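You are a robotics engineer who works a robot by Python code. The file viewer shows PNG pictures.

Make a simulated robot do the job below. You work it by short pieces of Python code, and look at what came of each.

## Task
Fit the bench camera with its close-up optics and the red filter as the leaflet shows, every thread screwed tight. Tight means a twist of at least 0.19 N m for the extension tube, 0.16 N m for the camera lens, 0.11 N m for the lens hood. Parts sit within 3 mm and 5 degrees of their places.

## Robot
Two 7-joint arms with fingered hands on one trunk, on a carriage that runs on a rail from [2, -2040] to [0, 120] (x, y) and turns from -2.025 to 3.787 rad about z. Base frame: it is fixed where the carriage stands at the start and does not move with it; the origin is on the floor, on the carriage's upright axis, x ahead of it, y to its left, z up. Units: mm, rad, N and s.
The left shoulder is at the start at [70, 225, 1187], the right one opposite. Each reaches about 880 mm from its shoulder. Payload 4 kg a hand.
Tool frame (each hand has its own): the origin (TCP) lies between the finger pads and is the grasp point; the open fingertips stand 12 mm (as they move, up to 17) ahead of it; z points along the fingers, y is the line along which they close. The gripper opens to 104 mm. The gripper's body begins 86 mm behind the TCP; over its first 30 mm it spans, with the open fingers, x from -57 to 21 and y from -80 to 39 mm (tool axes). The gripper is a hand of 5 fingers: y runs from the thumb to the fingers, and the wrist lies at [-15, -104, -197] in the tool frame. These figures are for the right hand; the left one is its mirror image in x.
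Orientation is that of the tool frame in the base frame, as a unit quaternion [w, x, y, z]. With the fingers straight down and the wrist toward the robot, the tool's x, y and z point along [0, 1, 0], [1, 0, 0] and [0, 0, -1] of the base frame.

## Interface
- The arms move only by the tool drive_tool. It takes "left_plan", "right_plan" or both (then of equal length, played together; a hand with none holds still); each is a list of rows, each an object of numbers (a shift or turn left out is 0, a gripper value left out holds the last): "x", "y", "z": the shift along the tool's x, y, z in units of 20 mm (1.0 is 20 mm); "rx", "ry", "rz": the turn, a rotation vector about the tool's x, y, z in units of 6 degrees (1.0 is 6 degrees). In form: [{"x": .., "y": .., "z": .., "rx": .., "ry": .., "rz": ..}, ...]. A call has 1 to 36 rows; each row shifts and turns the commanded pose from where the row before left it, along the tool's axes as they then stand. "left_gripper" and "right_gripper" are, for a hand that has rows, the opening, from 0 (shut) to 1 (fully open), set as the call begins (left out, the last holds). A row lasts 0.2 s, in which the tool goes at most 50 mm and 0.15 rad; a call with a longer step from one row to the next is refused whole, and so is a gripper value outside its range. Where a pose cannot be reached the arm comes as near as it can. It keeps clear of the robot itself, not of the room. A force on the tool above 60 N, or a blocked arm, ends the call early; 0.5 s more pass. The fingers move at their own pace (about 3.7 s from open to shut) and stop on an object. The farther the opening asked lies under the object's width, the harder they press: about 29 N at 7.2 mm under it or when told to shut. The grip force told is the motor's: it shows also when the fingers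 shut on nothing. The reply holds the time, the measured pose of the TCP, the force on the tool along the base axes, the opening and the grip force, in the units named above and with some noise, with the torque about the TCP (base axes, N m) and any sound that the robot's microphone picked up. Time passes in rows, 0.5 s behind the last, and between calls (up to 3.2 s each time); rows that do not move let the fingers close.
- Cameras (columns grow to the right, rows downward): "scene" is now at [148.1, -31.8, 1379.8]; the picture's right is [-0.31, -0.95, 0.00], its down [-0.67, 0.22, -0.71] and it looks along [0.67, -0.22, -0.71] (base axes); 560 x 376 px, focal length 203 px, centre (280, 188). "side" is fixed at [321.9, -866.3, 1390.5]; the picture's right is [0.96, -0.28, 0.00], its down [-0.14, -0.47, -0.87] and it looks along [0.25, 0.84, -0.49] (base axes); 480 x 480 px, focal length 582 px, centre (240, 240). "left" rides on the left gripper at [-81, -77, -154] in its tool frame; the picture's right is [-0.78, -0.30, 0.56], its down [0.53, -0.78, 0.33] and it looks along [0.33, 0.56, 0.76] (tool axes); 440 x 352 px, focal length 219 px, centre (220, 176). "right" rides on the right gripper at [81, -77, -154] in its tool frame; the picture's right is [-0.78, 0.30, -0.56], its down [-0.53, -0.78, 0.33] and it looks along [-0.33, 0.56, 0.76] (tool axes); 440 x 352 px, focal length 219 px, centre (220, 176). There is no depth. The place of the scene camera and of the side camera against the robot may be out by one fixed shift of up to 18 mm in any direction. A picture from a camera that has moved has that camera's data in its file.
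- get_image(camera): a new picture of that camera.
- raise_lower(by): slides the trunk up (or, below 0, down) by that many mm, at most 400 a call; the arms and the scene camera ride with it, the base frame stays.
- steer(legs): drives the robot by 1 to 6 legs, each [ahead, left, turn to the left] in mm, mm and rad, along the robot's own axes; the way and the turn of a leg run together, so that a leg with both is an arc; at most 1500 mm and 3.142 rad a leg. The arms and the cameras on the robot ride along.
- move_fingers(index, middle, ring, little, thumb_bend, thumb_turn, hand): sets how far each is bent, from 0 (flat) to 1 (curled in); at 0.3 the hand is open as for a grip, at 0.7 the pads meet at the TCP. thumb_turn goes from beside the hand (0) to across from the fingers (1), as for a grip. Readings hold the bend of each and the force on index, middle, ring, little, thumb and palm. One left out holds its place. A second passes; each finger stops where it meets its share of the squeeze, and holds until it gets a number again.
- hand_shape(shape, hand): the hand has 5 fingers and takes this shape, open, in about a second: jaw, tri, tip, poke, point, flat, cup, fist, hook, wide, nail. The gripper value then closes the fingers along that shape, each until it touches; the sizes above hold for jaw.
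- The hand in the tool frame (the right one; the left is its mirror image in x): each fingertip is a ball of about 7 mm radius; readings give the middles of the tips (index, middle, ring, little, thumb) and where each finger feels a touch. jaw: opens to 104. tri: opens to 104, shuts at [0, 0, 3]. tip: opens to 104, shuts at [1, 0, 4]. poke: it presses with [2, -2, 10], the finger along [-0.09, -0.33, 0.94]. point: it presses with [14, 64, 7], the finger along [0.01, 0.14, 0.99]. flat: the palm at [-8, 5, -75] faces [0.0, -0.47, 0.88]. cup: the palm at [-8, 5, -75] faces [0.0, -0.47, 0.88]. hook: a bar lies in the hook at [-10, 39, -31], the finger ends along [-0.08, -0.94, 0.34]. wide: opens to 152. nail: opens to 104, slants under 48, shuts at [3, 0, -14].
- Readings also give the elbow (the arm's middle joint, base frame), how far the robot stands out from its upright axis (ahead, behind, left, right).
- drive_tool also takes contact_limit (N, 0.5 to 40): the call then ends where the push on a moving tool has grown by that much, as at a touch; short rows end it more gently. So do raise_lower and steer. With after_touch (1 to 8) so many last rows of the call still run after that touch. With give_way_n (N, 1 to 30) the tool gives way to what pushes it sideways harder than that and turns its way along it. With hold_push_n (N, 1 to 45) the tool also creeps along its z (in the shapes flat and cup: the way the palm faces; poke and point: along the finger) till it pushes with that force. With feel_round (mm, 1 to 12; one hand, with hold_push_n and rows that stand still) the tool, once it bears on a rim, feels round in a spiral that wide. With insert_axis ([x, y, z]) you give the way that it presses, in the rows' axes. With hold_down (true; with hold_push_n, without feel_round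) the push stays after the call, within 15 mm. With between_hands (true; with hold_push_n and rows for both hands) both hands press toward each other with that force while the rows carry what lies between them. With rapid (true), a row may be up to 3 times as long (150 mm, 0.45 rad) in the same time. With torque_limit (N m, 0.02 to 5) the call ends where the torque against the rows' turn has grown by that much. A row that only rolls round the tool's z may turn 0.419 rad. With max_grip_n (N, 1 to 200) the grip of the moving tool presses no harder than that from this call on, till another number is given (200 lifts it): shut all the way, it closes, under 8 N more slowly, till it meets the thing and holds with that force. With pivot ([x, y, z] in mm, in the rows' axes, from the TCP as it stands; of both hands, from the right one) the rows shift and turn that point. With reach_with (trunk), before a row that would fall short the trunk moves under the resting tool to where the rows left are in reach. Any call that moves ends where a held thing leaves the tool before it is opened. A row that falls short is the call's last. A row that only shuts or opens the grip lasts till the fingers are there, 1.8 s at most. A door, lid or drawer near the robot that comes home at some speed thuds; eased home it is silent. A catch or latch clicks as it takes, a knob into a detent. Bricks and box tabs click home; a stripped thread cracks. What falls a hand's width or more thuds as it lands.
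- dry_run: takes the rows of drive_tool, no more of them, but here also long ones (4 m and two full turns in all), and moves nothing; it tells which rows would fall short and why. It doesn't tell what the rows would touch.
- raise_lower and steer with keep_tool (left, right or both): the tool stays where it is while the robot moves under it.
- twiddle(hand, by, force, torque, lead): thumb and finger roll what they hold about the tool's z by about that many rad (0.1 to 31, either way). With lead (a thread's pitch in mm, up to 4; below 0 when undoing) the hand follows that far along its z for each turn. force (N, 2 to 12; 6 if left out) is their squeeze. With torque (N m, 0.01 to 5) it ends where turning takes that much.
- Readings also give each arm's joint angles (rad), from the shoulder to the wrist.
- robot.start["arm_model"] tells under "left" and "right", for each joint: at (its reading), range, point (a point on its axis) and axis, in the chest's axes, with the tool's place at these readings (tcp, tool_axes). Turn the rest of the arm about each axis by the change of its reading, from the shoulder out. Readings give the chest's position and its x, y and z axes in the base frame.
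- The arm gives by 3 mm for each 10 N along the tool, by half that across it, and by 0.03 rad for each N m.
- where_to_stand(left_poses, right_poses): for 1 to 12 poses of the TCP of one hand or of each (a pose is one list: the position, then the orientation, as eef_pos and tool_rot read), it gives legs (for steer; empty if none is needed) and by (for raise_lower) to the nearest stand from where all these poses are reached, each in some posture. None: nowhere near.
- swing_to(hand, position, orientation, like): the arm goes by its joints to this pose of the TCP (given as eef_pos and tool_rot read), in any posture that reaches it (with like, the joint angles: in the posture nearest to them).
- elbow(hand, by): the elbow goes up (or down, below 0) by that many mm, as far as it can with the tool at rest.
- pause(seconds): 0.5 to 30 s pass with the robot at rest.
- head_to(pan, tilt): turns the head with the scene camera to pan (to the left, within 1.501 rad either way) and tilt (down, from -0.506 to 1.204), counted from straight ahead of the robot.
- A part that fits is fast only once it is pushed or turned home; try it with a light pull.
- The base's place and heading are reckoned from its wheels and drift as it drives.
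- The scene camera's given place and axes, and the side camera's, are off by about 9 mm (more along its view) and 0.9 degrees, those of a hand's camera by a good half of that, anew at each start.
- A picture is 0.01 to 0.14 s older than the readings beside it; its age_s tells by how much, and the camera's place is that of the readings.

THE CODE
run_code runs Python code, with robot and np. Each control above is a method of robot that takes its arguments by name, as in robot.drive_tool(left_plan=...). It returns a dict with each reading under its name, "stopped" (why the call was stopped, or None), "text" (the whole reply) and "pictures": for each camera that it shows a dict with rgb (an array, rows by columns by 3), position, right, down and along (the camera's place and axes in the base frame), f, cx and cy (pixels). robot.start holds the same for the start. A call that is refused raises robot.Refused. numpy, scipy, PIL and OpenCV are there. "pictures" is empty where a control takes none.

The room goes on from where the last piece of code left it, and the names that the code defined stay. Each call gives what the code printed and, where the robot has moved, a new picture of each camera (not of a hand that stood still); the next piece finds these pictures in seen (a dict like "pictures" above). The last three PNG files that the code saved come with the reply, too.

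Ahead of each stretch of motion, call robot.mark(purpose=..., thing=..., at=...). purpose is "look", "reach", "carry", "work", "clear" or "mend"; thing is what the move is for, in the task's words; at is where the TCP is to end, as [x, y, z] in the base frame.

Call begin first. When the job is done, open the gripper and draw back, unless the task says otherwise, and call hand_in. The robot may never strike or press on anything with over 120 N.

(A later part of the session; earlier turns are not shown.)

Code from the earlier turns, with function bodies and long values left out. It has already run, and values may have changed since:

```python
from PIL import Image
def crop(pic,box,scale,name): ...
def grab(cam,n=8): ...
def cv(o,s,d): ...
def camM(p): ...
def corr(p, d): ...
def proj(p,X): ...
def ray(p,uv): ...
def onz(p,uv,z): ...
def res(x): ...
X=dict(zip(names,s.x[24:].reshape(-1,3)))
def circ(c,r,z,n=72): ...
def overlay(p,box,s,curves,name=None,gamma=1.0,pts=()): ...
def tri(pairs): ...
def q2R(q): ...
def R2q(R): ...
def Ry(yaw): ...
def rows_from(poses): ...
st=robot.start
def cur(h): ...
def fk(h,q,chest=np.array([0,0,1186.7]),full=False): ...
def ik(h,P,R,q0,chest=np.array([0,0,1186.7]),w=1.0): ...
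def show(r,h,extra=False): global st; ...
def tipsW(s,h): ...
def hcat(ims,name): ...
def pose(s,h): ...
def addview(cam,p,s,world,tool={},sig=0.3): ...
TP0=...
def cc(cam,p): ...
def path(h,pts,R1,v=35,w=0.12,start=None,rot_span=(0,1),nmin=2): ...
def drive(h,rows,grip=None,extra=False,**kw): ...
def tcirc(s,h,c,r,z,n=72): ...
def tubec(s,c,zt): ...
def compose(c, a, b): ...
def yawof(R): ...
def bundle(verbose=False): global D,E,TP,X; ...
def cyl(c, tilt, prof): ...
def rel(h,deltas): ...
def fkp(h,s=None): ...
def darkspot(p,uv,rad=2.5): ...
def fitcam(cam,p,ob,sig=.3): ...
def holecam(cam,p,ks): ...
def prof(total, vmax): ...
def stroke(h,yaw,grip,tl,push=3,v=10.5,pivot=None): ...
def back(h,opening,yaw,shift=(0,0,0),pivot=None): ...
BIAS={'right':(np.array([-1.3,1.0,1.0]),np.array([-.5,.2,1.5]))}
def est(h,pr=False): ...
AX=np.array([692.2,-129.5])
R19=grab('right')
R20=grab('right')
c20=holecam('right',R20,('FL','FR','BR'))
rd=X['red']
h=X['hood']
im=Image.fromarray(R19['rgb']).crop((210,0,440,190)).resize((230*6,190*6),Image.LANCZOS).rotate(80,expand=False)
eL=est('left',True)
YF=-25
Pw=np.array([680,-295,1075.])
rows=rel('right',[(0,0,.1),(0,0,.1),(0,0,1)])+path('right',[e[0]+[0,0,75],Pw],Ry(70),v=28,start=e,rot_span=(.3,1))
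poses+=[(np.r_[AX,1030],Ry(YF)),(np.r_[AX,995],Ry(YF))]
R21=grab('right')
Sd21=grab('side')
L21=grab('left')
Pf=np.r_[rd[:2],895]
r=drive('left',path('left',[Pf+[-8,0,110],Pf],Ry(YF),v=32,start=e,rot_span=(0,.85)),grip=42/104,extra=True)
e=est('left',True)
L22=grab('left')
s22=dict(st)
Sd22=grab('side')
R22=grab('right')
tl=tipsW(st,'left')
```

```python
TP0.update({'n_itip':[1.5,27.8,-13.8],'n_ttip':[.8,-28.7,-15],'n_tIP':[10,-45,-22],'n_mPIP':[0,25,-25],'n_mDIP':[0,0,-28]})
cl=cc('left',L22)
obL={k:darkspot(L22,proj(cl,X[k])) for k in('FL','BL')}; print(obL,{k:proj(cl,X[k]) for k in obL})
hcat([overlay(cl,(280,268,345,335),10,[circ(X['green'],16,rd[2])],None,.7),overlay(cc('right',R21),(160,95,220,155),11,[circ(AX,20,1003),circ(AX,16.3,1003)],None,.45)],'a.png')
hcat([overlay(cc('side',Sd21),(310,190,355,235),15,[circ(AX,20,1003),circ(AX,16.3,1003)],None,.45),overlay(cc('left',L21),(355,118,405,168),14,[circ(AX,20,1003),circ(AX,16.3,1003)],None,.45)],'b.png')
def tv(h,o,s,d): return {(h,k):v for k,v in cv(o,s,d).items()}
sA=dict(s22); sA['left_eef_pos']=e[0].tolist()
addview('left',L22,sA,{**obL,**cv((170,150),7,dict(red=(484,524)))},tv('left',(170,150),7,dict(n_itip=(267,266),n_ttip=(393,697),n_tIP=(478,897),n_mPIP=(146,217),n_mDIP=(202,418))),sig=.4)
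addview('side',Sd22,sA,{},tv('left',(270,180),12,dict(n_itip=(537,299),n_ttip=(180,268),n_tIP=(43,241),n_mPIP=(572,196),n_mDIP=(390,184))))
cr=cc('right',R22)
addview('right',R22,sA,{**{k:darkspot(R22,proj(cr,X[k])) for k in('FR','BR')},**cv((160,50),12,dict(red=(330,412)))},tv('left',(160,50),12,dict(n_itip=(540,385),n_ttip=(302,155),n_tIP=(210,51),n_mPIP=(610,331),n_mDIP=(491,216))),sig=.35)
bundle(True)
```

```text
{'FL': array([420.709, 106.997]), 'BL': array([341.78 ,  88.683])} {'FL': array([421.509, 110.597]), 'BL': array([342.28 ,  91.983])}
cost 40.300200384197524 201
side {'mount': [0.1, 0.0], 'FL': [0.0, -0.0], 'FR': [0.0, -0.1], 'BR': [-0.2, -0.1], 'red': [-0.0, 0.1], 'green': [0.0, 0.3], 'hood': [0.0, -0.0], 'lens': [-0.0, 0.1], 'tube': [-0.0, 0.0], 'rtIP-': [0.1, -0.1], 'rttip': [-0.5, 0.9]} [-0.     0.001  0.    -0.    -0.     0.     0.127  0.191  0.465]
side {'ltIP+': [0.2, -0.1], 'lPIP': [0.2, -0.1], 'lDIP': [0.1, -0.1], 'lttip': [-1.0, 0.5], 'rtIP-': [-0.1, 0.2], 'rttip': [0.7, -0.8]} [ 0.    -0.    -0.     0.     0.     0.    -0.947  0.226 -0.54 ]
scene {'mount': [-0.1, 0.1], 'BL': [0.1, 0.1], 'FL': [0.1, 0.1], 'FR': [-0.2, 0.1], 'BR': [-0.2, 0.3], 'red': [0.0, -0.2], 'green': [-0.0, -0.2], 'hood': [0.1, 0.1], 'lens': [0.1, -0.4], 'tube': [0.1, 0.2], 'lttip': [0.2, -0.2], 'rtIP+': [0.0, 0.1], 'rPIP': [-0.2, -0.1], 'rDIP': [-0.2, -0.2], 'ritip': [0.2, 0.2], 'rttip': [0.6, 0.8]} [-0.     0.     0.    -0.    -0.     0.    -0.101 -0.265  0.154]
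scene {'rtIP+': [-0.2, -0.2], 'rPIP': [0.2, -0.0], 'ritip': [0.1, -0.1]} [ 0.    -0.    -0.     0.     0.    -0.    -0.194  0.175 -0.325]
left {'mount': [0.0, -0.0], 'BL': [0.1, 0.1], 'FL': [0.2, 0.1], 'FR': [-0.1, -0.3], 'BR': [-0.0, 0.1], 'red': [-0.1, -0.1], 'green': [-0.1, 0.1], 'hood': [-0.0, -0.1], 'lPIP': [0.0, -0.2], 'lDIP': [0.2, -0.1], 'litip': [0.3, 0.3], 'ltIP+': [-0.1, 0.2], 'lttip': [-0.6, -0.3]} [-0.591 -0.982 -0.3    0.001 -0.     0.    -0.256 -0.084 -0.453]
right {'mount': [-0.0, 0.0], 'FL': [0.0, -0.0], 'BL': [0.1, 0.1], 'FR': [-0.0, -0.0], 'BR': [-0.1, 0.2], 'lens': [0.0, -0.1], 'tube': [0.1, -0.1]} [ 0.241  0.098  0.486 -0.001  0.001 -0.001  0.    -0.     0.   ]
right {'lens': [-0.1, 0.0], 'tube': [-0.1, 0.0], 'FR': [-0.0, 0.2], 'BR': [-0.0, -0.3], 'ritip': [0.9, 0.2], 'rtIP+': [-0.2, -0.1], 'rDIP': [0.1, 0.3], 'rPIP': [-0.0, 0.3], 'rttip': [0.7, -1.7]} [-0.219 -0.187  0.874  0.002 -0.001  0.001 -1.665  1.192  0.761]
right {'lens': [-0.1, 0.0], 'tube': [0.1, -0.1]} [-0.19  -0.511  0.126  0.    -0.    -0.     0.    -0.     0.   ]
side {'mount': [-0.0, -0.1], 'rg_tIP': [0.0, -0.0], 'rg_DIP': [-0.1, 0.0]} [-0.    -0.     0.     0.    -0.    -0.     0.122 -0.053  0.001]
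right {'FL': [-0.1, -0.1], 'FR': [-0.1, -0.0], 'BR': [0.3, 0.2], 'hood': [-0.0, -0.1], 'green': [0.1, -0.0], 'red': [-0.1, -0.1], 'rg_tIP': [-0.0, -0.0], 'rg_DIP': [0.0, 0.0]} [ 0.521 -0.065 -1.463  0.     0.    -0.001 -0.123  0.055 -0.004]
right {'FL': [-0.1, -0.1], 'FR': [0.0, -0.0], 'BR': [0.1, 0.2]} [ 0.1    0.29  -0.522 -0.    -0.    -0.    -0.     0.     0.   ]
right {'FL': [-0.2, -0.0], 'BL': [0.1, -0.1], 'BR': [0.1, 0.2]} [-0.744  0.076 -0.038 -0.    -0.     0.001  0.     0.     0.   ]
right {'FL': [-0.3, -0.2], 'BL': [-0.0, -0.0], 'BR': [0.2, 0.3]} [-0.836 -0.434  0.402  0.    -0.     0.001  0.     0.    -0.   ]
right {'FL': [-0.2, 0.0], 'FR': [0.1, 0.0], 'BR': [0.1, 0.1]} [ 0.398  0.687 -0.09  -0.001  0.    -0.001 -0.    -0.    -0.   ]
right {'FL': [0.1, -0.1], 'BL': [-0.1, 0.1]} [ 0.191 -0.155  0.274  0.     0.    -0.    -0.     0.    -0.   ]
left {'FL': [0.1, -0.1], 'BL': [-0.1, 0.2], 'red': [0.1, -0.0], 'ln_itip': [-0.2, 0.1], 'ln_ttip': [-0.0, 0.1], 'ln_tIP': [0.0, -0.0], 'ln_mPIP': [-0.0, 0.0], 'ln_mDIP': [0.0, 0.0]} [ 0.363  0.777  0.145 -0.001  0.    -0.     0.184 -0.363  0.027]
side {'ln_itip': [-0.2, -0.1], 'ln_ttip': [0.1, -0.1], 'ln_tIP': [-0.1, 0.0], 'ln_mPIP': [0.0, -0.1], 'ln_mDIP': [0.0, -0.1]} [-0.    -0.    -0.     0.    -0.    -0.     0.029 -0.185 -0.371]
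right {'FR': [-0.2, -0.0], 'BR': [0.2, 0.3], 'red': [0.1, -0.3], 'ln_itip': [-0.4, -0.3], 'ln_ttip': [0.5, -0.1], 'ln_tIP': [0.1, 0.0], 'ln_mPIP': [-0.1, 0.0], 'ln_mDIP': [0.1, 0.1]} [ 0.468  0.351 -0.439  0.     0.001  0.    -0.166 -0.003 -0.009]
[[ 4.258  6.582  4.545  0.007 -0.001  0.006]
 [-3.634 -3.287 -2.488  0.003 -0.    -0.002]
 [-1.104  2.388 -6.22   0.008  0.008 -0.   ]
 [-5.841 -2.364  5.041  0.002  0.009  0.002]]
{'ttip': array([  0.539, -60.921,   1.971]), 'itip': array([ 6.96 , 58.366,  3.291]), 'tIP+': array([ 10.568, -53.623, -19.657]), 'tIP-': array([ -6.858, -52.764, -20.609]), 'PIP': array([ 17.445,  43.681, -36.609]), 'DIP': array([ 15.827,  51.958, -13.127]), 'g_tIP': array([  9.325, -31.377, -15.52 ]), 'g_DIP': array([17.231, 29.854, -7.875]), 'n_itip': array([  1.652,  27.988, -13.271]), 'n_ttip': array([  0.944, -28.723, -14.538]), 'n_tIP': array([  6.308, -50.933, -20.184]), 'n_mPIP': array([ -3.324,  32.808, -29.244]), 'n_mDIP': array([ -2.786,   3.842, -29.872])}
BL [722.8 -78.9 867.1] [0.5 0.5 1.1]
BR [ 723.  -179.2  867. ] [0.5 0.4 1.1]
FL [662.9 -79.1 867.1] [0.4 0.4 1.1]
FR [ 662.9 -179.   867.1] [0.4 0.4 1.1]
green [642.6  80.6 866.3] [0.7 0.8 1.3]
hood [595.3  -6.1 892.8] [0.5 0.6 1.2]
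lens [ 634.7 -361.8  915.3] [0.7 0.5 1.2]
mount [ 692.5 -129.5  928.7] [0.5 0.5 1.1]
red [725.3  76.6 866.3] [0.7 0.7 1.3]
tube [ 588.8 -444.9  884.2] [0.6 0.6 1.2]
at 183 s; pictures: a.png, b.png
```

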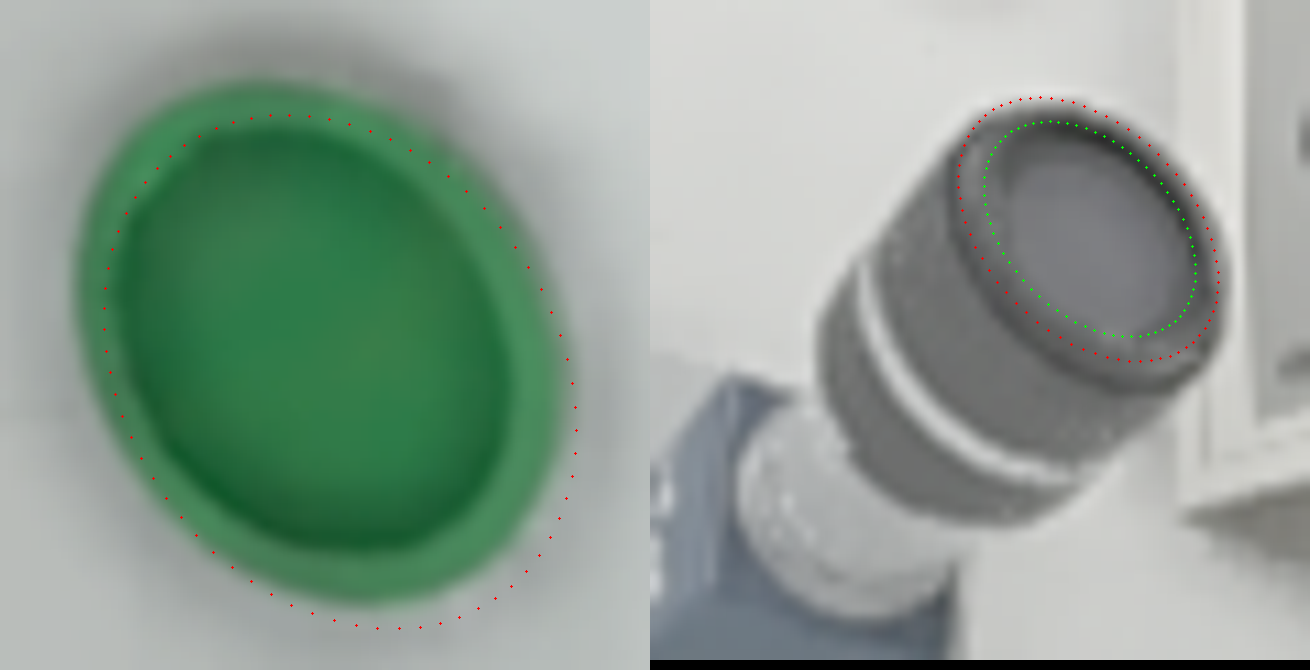

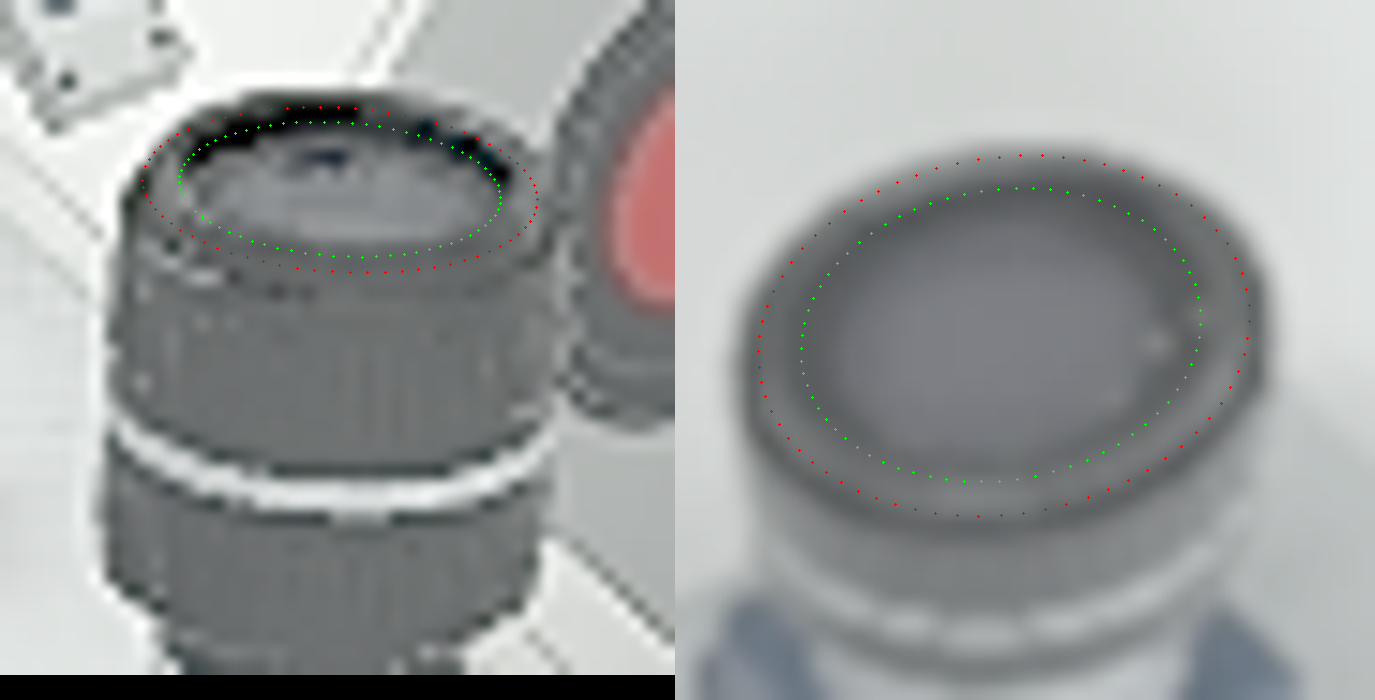

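```python
rd=X['red'].copy(); M=X['mount'].copy()
r=drive('left',path('left',[[726.2,77.6,870],[726.2,77.6,858.5]],Ry(YF),v=10,start=e)+[{'z':1/20}]*10,contact_limit=2.5,extra=True); e=est('left',True)
L23=grab('left'); s23=dict(st); Sd23=grab('side'); R23=grab('right')
tl=tipsW(st,'left'); FC=[circ(rd,16,rd[2]),circ(rd,16,859)]
overlay(cc('left',L23),(170,160,270,300),7,FC,'a.png',.8,pts=tl)
hcat([overlay(cc('side',Sd23),(270,190,325,245),12,[],None,.8,pts=tl),overlay(cc('right',R23),(160,55,220,115),12,[],None,.8,pts=tl)],'b.png')
```

```text
t 186.7 stop stopped in row 15 (left hand): the force on the tool changed by as much as was asked; the commanded pose now lies on the row's line, as far along as the tool got | pos [726.2, 77.2, 853.6] yaw -25.1 z [ 0.  0. -1.] F [-0.2, 0.2, 0.7] T [-0.01, 0.02, -0.01] open 42.6 grip 0.1 ff [0.5, 0.1, 0.0, 0.0, 0.0, 0.1]
     left_touch : [[-4.9, 24.7, -6.4], None, None, None, None]
     left joints allow a turn about the tool's z of : [0.873, -1.571]
     stopped in row 15 (left hand) : the force on the tool changed by as much as was asked; the commanded pose now lies on the row's line, as far along as the tool got
    tips [[-1.3, 27.6, -13.3], [8.9, -4.9, -47.4], [25.2, -6.5, -55.5], [36.0, -8.7, -62.0], [-0.6, -28.9, -15.4]] q [1.093, 0.297, -1.063, 1.049, 0.871, -0.988, 0.218] elbow [367.4, 307.5, 1043.3] chest [-0.6, 0.2, 1187.0]
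   est [[725.4, 76.9, 853.6], [727.2, 77.8, 853.0], [726.8, 76.8, 852.6]] [726.5  77.2 853.1] tilt [ 0.001 -0.001]
at 187 s; pictures: scene, left, side, a.png, b.png
```

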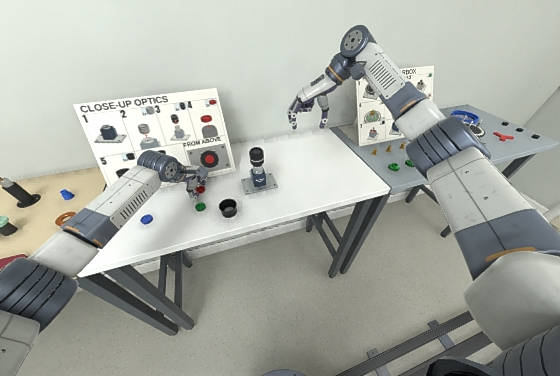

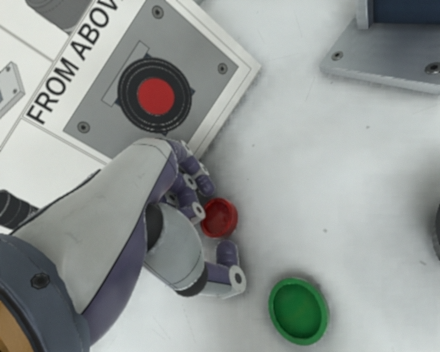

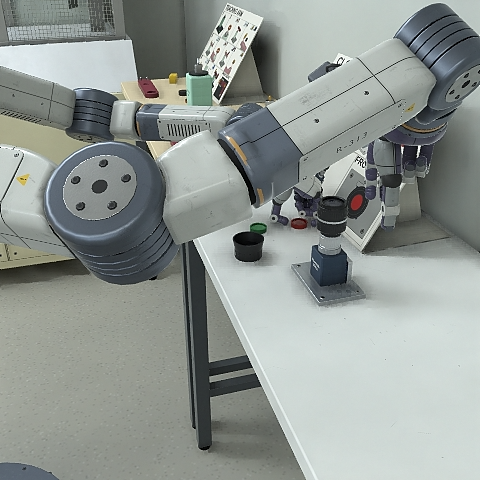

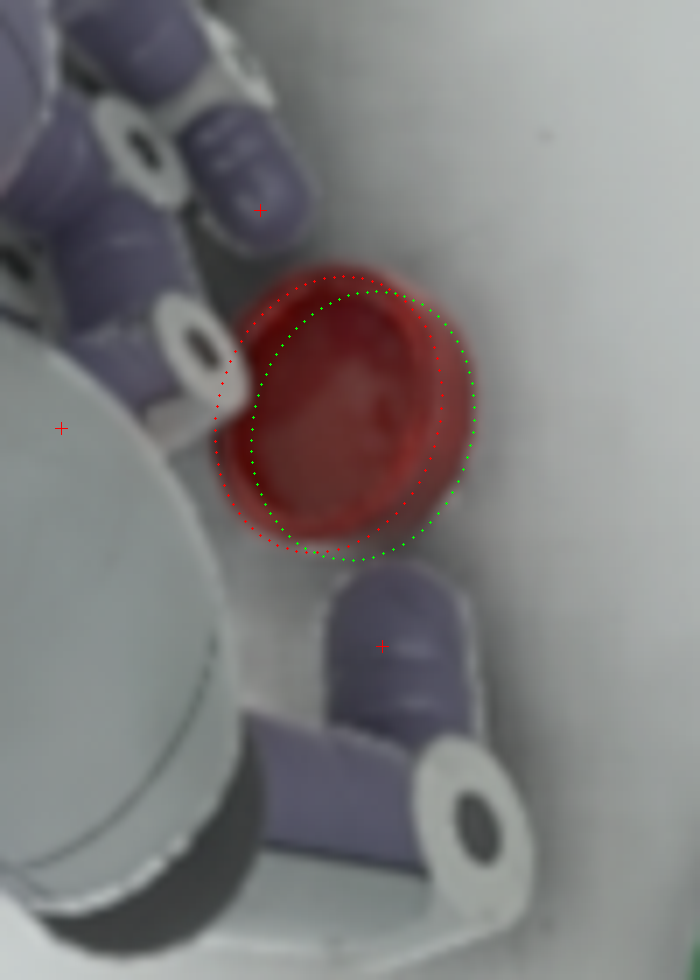

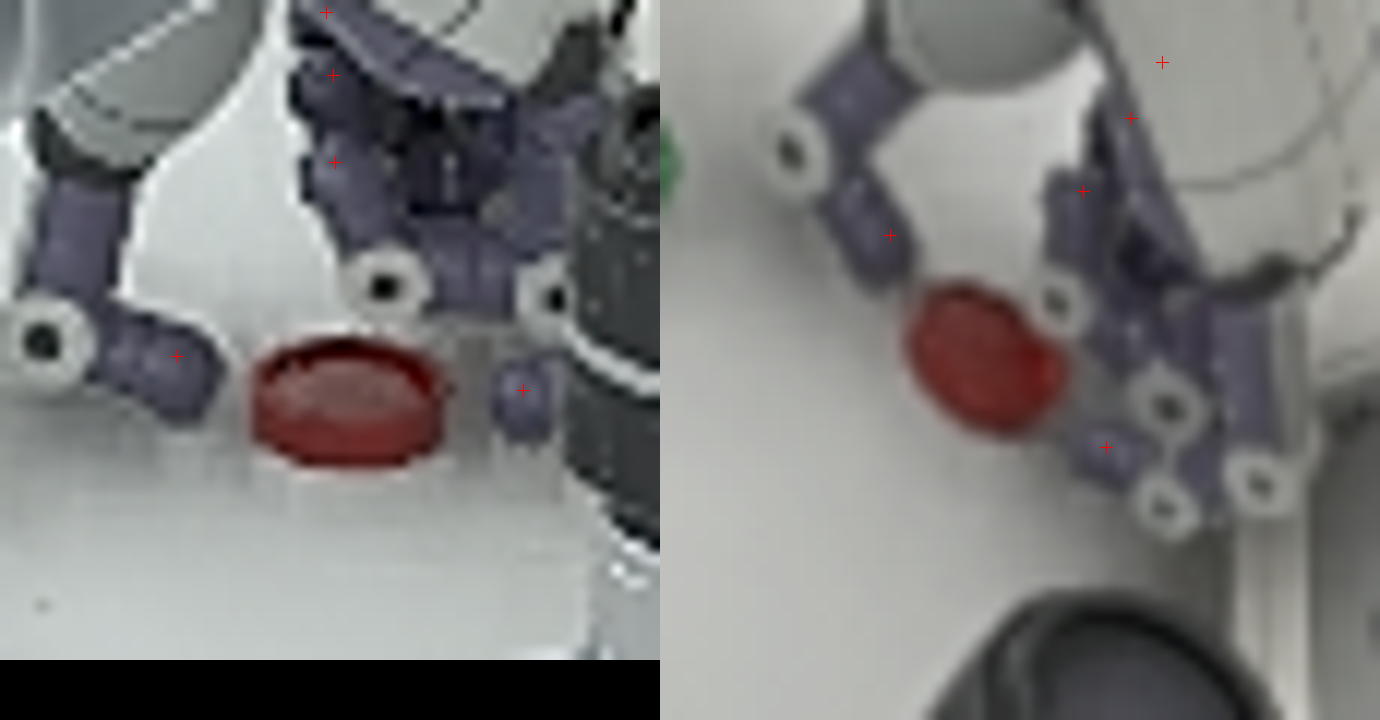

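```python
r=drive('left',[{}]*6,grip=0,max_grip_n=5,hold_push_n=3,extra=True); e=est('left',True)
L24=grab('left'); s24=dict(st); Sd24=grab('side'); R24=grab('right'); e24=e
tl=tipsW(st,'left')
overlay(cc('left',L24),(170,160,270,300),7,FC,'a.png',.8,pts=tl)
hcat([overlay(cc('side',Sd24),(270,190,325,245),12,[],None,.8,pts=tl),overlay(cc('right',R24),(160,55,220,115),12,[],None,.8,pts=tl)],'b.png')
```

```text
t 189.1 stop None | pos [727.7, 77.0, 852.5] yaw -25.1 z [ 0.004 -0.002 -1.   ] F [-0.8, 0.6, 3.6] T [-0.02, 0.0, 0.01] open 28.3 grip 5.2 ff [8.6, 0.0, 0.1, 0.1, 6.6, 0.1]
     left_mean force : [-0.09, 0.58, 3.39]
     left_touch : [[-2.5, 15.3, -12.1], None, None, None, [-1.5, -17.3, -13.7]]
     right_mean force : [0.06, 0.11, -0.12]
     left joints allow a turn about the tool's z of : [0.873, -1.571]
    tips [[-1.6, 20.5, -13.8], [9.0, -2.7, -56.5], [24.8, -6.1, -63.8], [36.6, -5.9, -69.3], [-1.6, -22.1, -15.7]] q [1.091, 0.295, -1.063, 1.045, 0.871, -0.984, 0.216] elbow [367.4, 307.5, 1043.3] chest [-0.5, 0.2, 1187.9]
   est [[726.9, 76.7, 852.5], [727.3, 77.4, 852.2], [726.2, 76.7, 852.4]] [726.8  76.9 852.4] tilt [ 0.003 -0.002]
at 189 s; pictures: scene, left, side, a.png, b.png
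```

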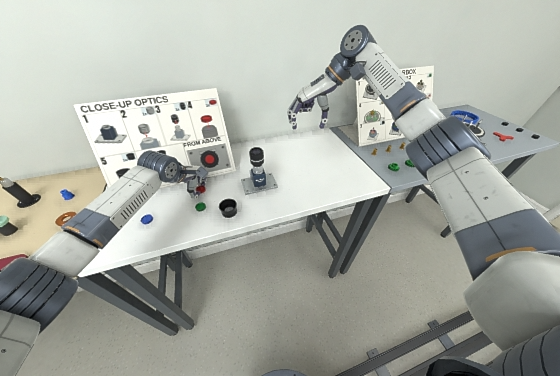

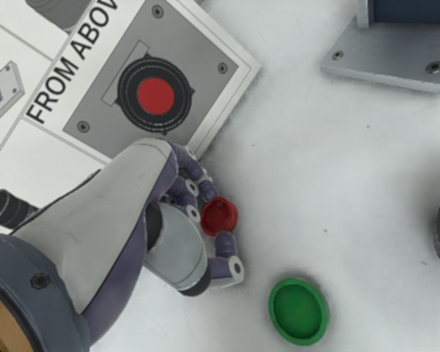

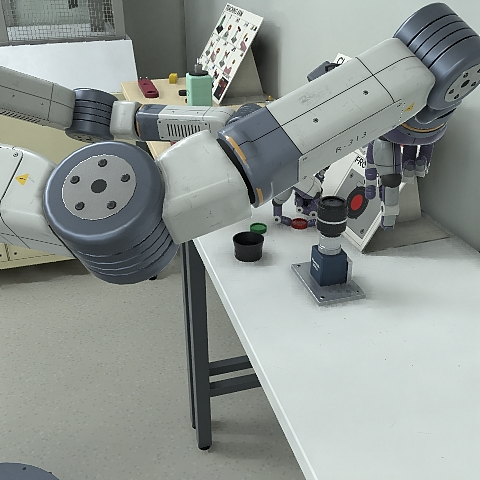

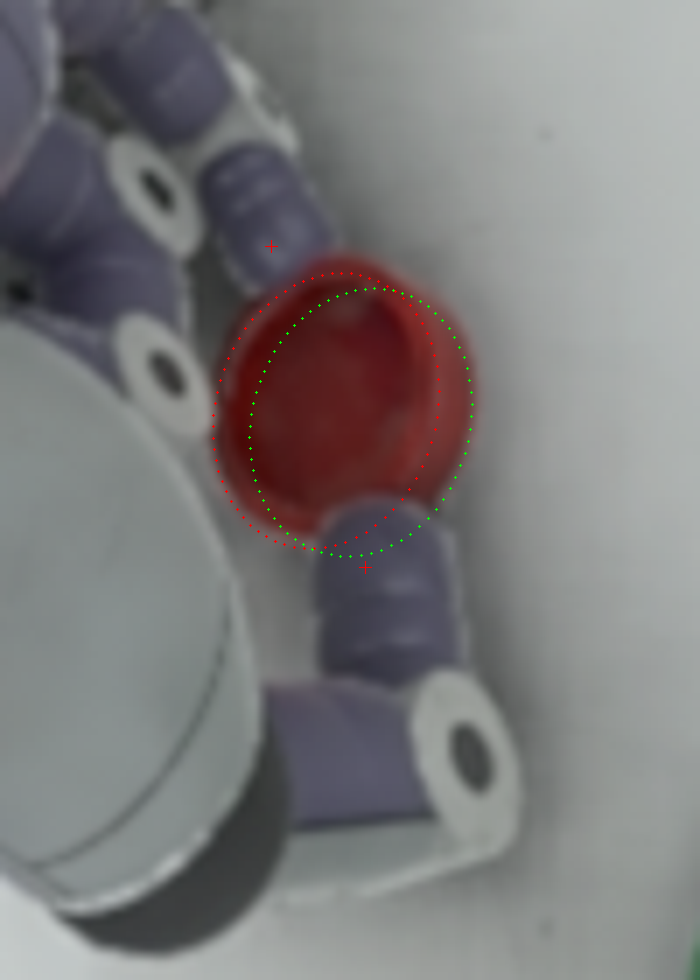

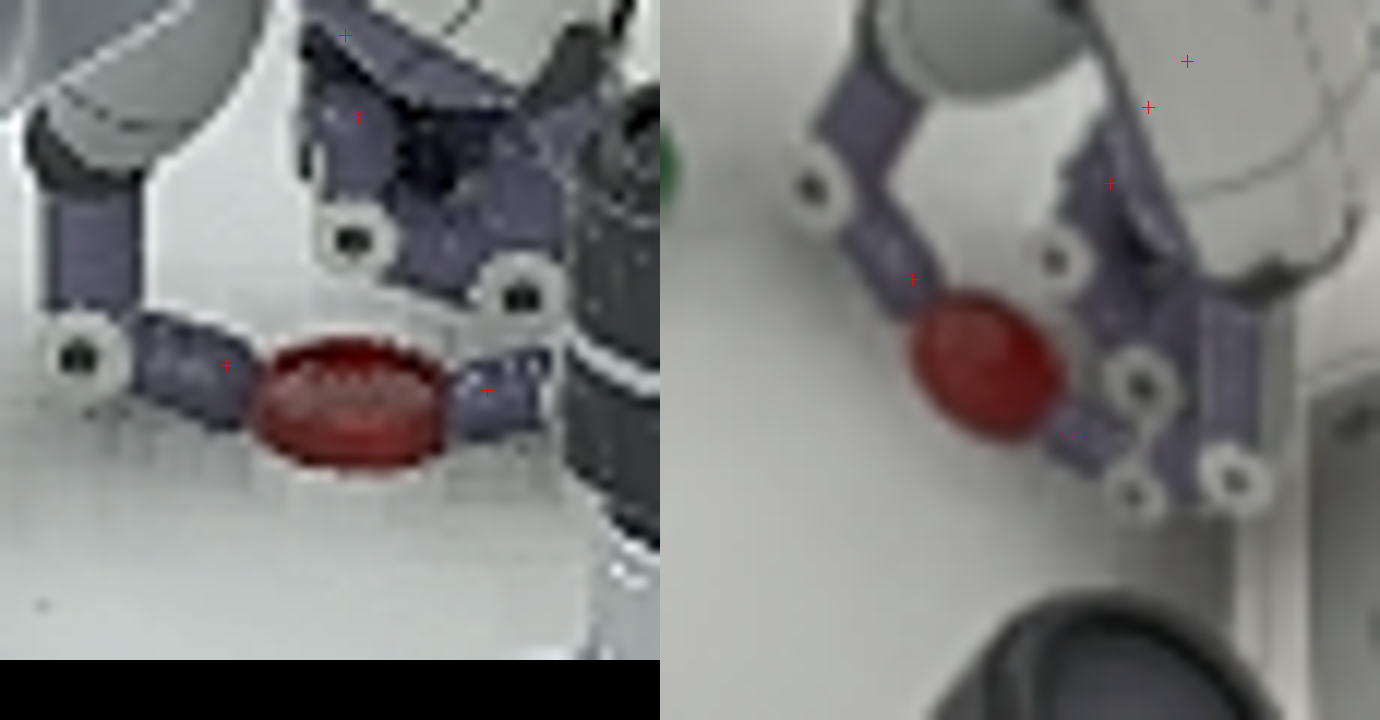

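```python
robot.mark(purpose='carry',thing='red filter',at=[694,-129,997])
r=drive('left',[{'z':-3/20},{'z':-7/20},{'z':-8/20}],extra=True); e=est('left',True)
L25=grab('left'); s25=dict(st); Sd25=grab('side'); R25=grab('right')
hcat([overlay(p,(185,175,255,255),10,[],None,.7) for p in (L24,L25)],'a.png')
hcat([overlay(cc('side',Sd25),(270,190,325,245),12,[],None,.8),overlay(cc('right',R25),(160,55,220,115),12,[],None,.8)],'b.png')
```

```text
t 190.0 stop None | pos [728.2, 76.1, 870.5] yaw -25.0 z [ 0.  0. -1.] F [0.9, 0.3, 0.8] T [0.0, -0.02, -0.05] open 27.9 grip 5.2 ff [5.1, 0.0, 0.0, 0.1, 5.0, 0.1]
     left_touch : [[-2.3, 15.5, -13.5], None, None, None, [-0.9, -15.6, -14.1]]
     left joints allow a turn about the tool's z of : [0.873, -1.571]
    tips [[-1.6, 20.5, -13.8], [9.0, -2.7, -56.5], [24.8, -6.1, -63.8], [36.6, -5.9, -69.3], [-2.4, -21.9, -15.2]] q [1.112, 0.3, -1.054, 1.068, 0.876, -1.021, 0.223] elbow [366.2, 307.1, 1050.9] chest [0.1, -0.8, 1186.8]
   est [[727.4, 75.8, 870.5], [727.5, 76.5, 868.9], [727.4, 76.8, 868.9]] [727.4  76.4 869.4] tilt [ 0.001 -0.   ]
at 190 s; pictures: scene, left, side, a.png, b.png
```

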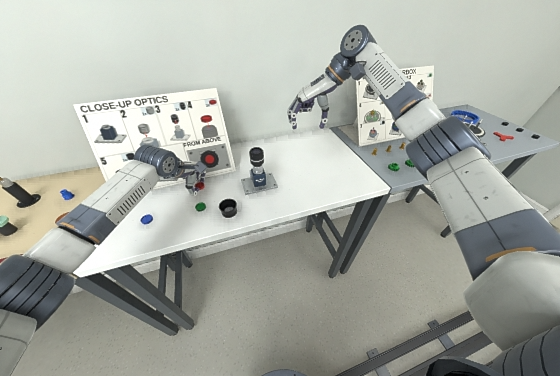

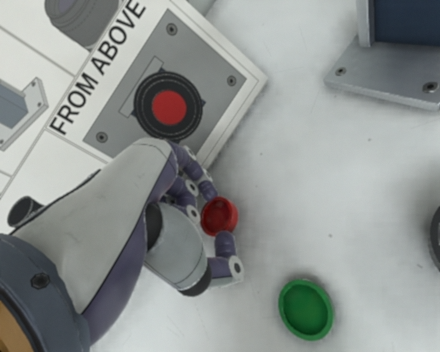

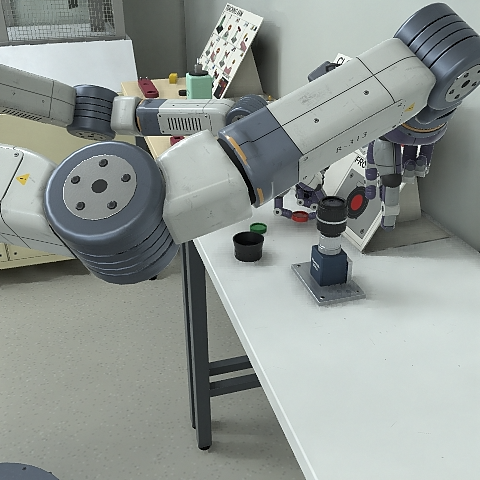

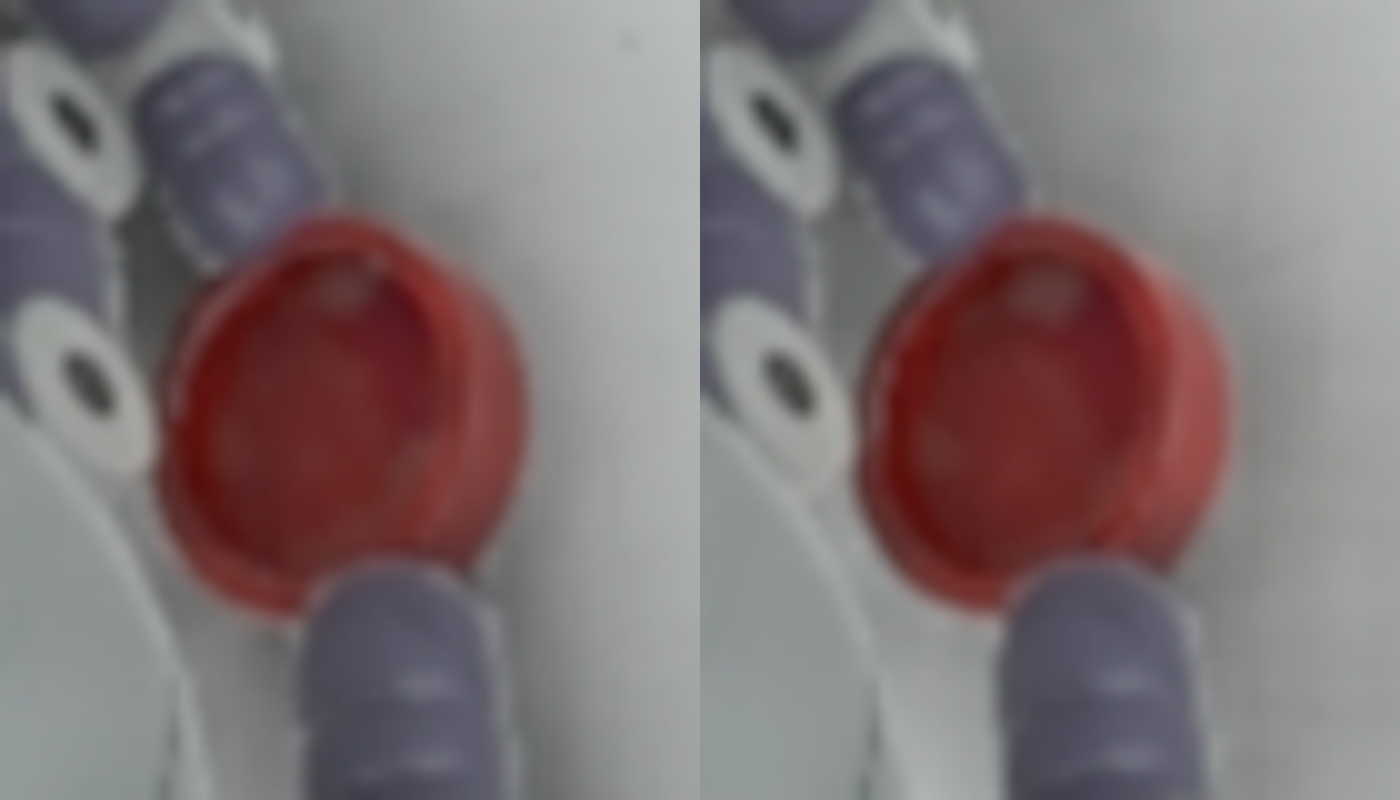

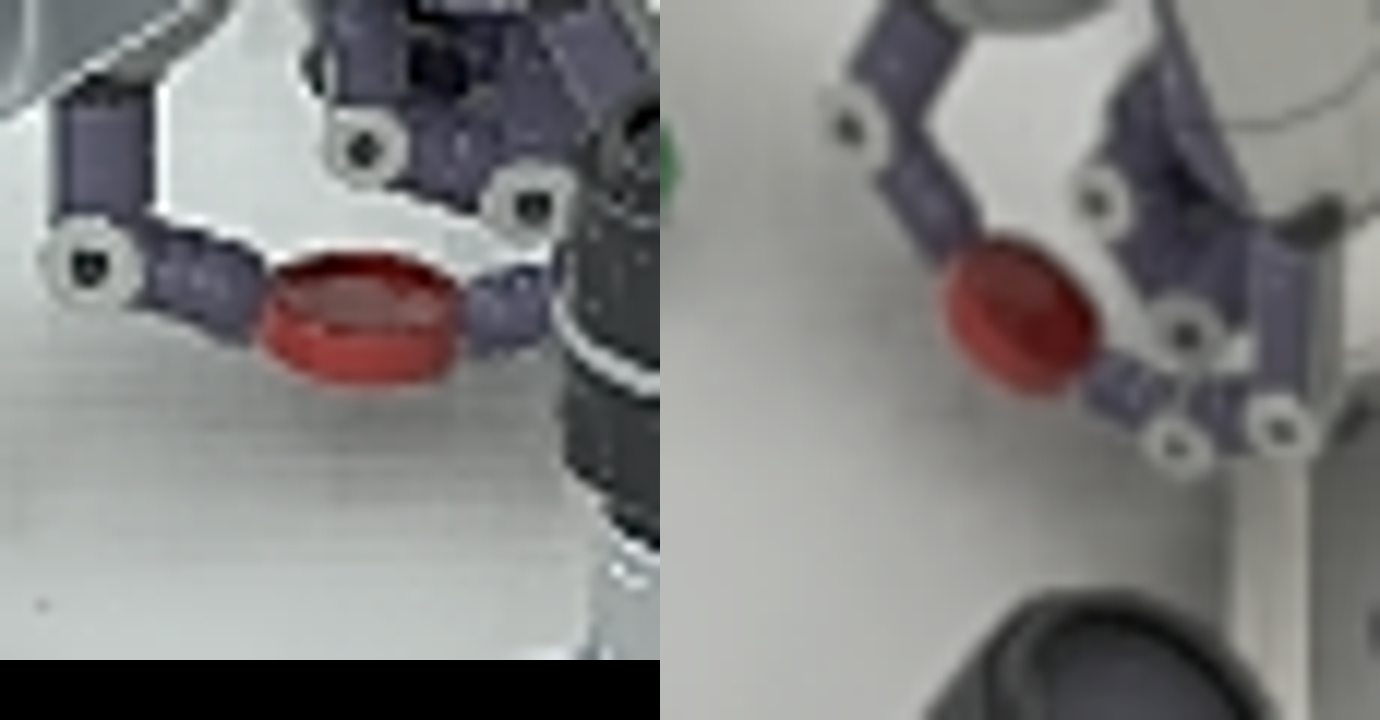

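```python
Pt=np.array([693.6,-128.8,1006.5])
rows=path('left',[e[0]+[0,0,150],Pt+[3,20,45],Pt],Ry(YF),v=26,start=e); print(len(rows))
r=drive('left',rows,extra=True); e=est('left',True)
L26=grab('left'); s26=dict(st); Sd26=grab('side'); R26=grab('right')
hcat([overlay(p,(185,175,265,265),9,[],None,.55) for p in (L25,L26)],'a.png')
hcat([overlay(Sd26,(308,180,358,225),15,[],None,.6),overlay(R26,(170,88,225,143),13,[],None,.55)],'b.png')
```

```text
17
t 193.9 stop None | pos [694.3, -126.7, 1006.1] yaw -25.0 z [ 0.  0. -1.] F [0.9, -0.3, -0.3] T [-0.01, 0.0, 0.02] open 28.2 grip 5.2 ff [5.9, 0.1, 0.0, 0.0, 6.0, 0.1]
     left_touch : [[-2.6, 16.6, -14.1], None, None, None, [-0.5, -15.5, -13.1]]
     left joints allow a turn about the tool's z of : [0.873, -0.698]
    tips [[-1.6, 20.5, -13.8], [9.0, -2.7, -56.5], [24.6, -4.4, -63.6], [36.6, -5.9, -69.3], [-2.4, -21.9, -15.2]] q [1.468, -0.084, -1.3, 0.904, 0.984, -1.162, 0.562] elbow [406.0, 176.8, 1158.5] chest [-0.5, 0.8, 1188.7]
   est [[693.5, -127.0, 1006.1], [693.7, -128.6, 1006.1], [693.7, -127.9, 1004.6]] [ 693.6 -127.8 1005.6] tilt [ 0.001 -0.001]
at 194 s; pictures: scene, left, side, a.png, b.png
```

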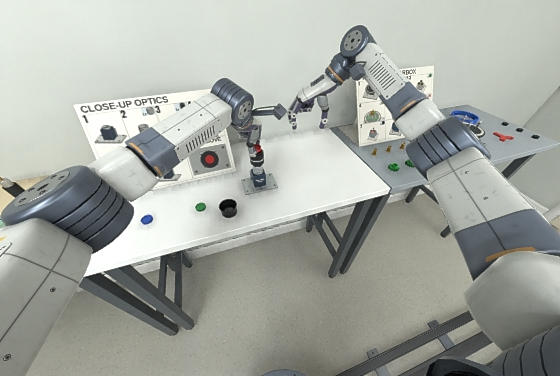

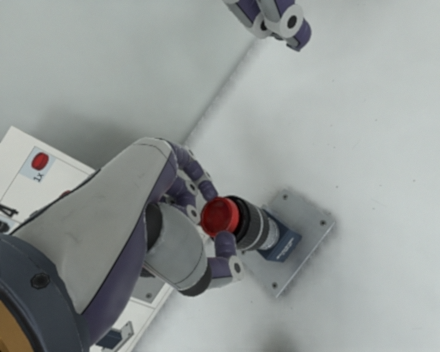

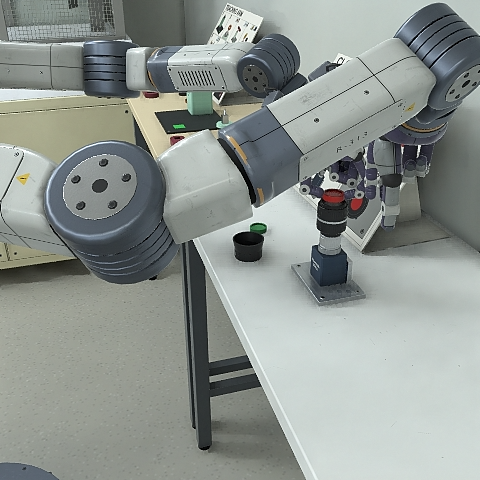

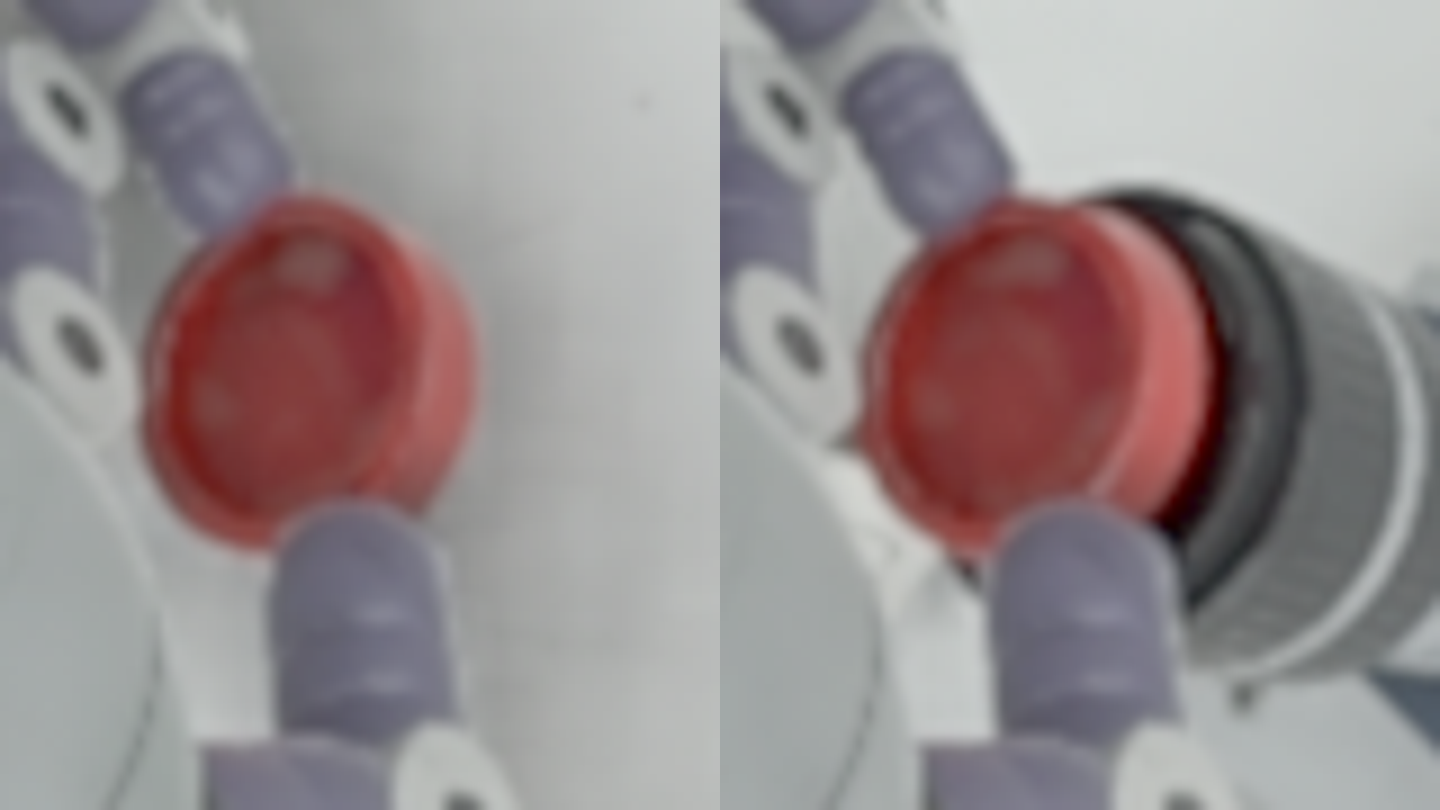

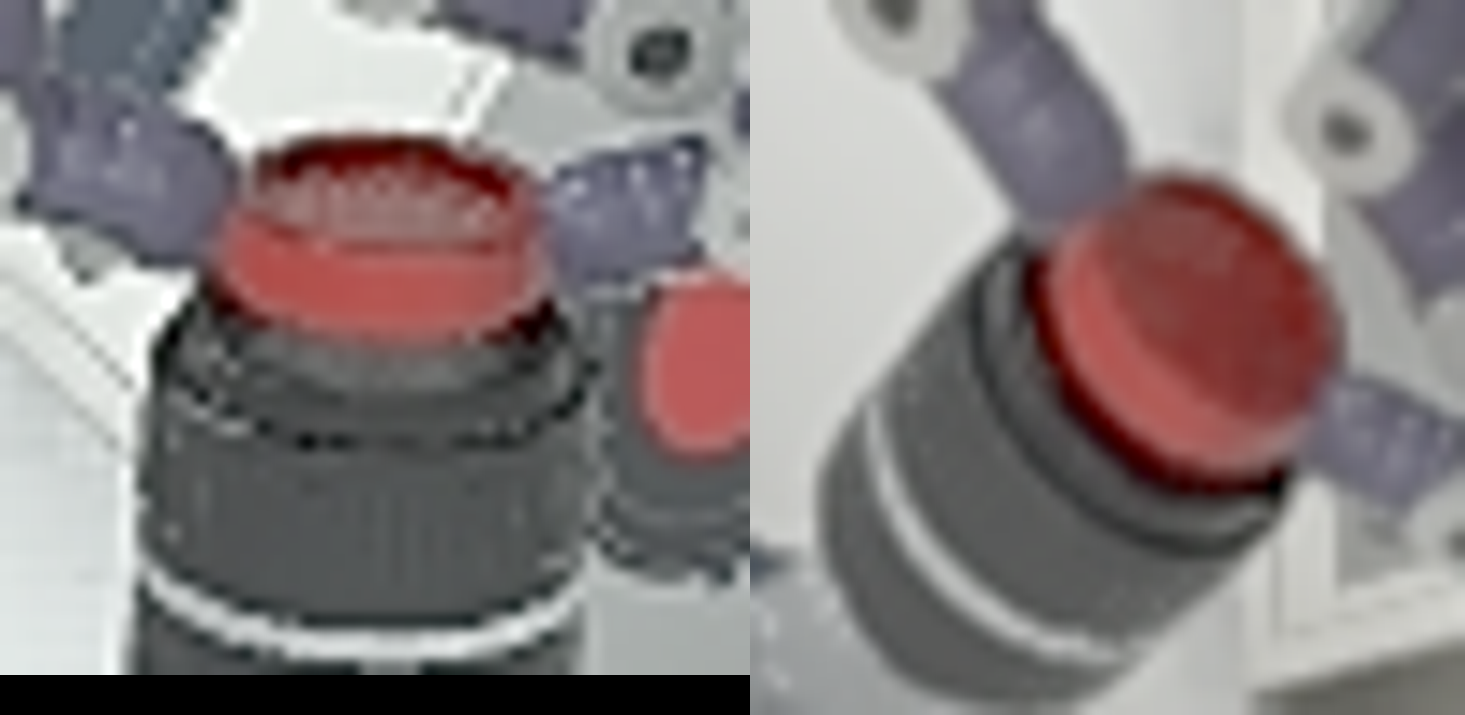

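```python
from scipy.ndimage import map_coordinates, gaussian_filter
cL=holecam('left',L26,('FL','FR','BR')); cR=holecam('right',R26,('FL','FR','BR')); cS=cc('side',Sd26)
def ridge(c,p,ctr,r,z,span=60):
    a0=np.arctan2(*(c['position'][:2]-ctr)[::-1]); a=a0+np.radians(np.linspace(-span,span,25))
    g=gaussian_filter(p['f32'].mean(2),.5); out=[]
    for t in a:
        zz=z+np.linspace(-6,6,121); Pp=np.c_[np.full(121,ctr[0]+r*np.cos(t)),np.full(121,ctr[1]+r*np.sin(t)),zz]; uv=proj(c,Pp)
        v=map_coordinates(g,[uv[:,1]-.5,uv[:,0]-.5],order=3); out.append(zz[v.argmax()])
    return np.array(out)
for c,p in ((cL,L26),(cR,R26),(cS,Sd26)): print(ridge(c,p,M[:2],22.4,980).round(1))
def ov3(cu,L,cL,Rr,cR,S,name,g=.55):
    hcat([overlay({**cL,'rgb':L['rgb']},(192,185,272,260),7,cu,None,g),overlay({**cS,'rgb':S['rgb']},(311,183,353,228),12,cu,None,g),overlay({**cR,'rgb':Rr['rgb']},(172,95,222,145),11,cu,None,g)],name)
ZT=1005.5
LT=[circ(M,20,ZT),circ(M,22.4,980)]
def filt(c,tx,ty): return cyl(c,(tx,ty),[(15.8,0),(15.8,7.3)])
ov3(filt([692.6,-128.5,1019.3],-.03,-.06)+LT,L26,cL,R26,cR,Sd26,'a.png')
```

```text
camfit [ 0.413  0.083 -0.647 -0.     0.    -0.001] 0.92
camfit [-0.451 -0.806 -0.616  0.001 -0.001  0.   ] 1.32
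[976.6 977.3 978.3 978.5 978.6 978.5 978.7 978.8 978.8 978.7 978.8 978.6 978.9 978.6 978.8 978.6 978.4 978.3 978.4 977.7 978.1 977.5 977.1 976.3
 974.3]
[978.3 978.7 979.2 979.6 979.6 979.6 979.6 979.6 979.7 979.6 979.7 979.7 979.7 979.7 979.8 979.7 979.4 979.4 979.3 979.2 979.6 979.3 978.3 977.7
 976.7]
[979.6 979.7 980.  979.9 979.9 979.8 979.7 980.1 979.8 979.7 979.8 979.8 980.  980.1 979.9 979.8 979.9 979.7 979.7 979.7 979.6 979.7 979.4 979.5
 979.1]
at 194 s; pictures: a.png
```

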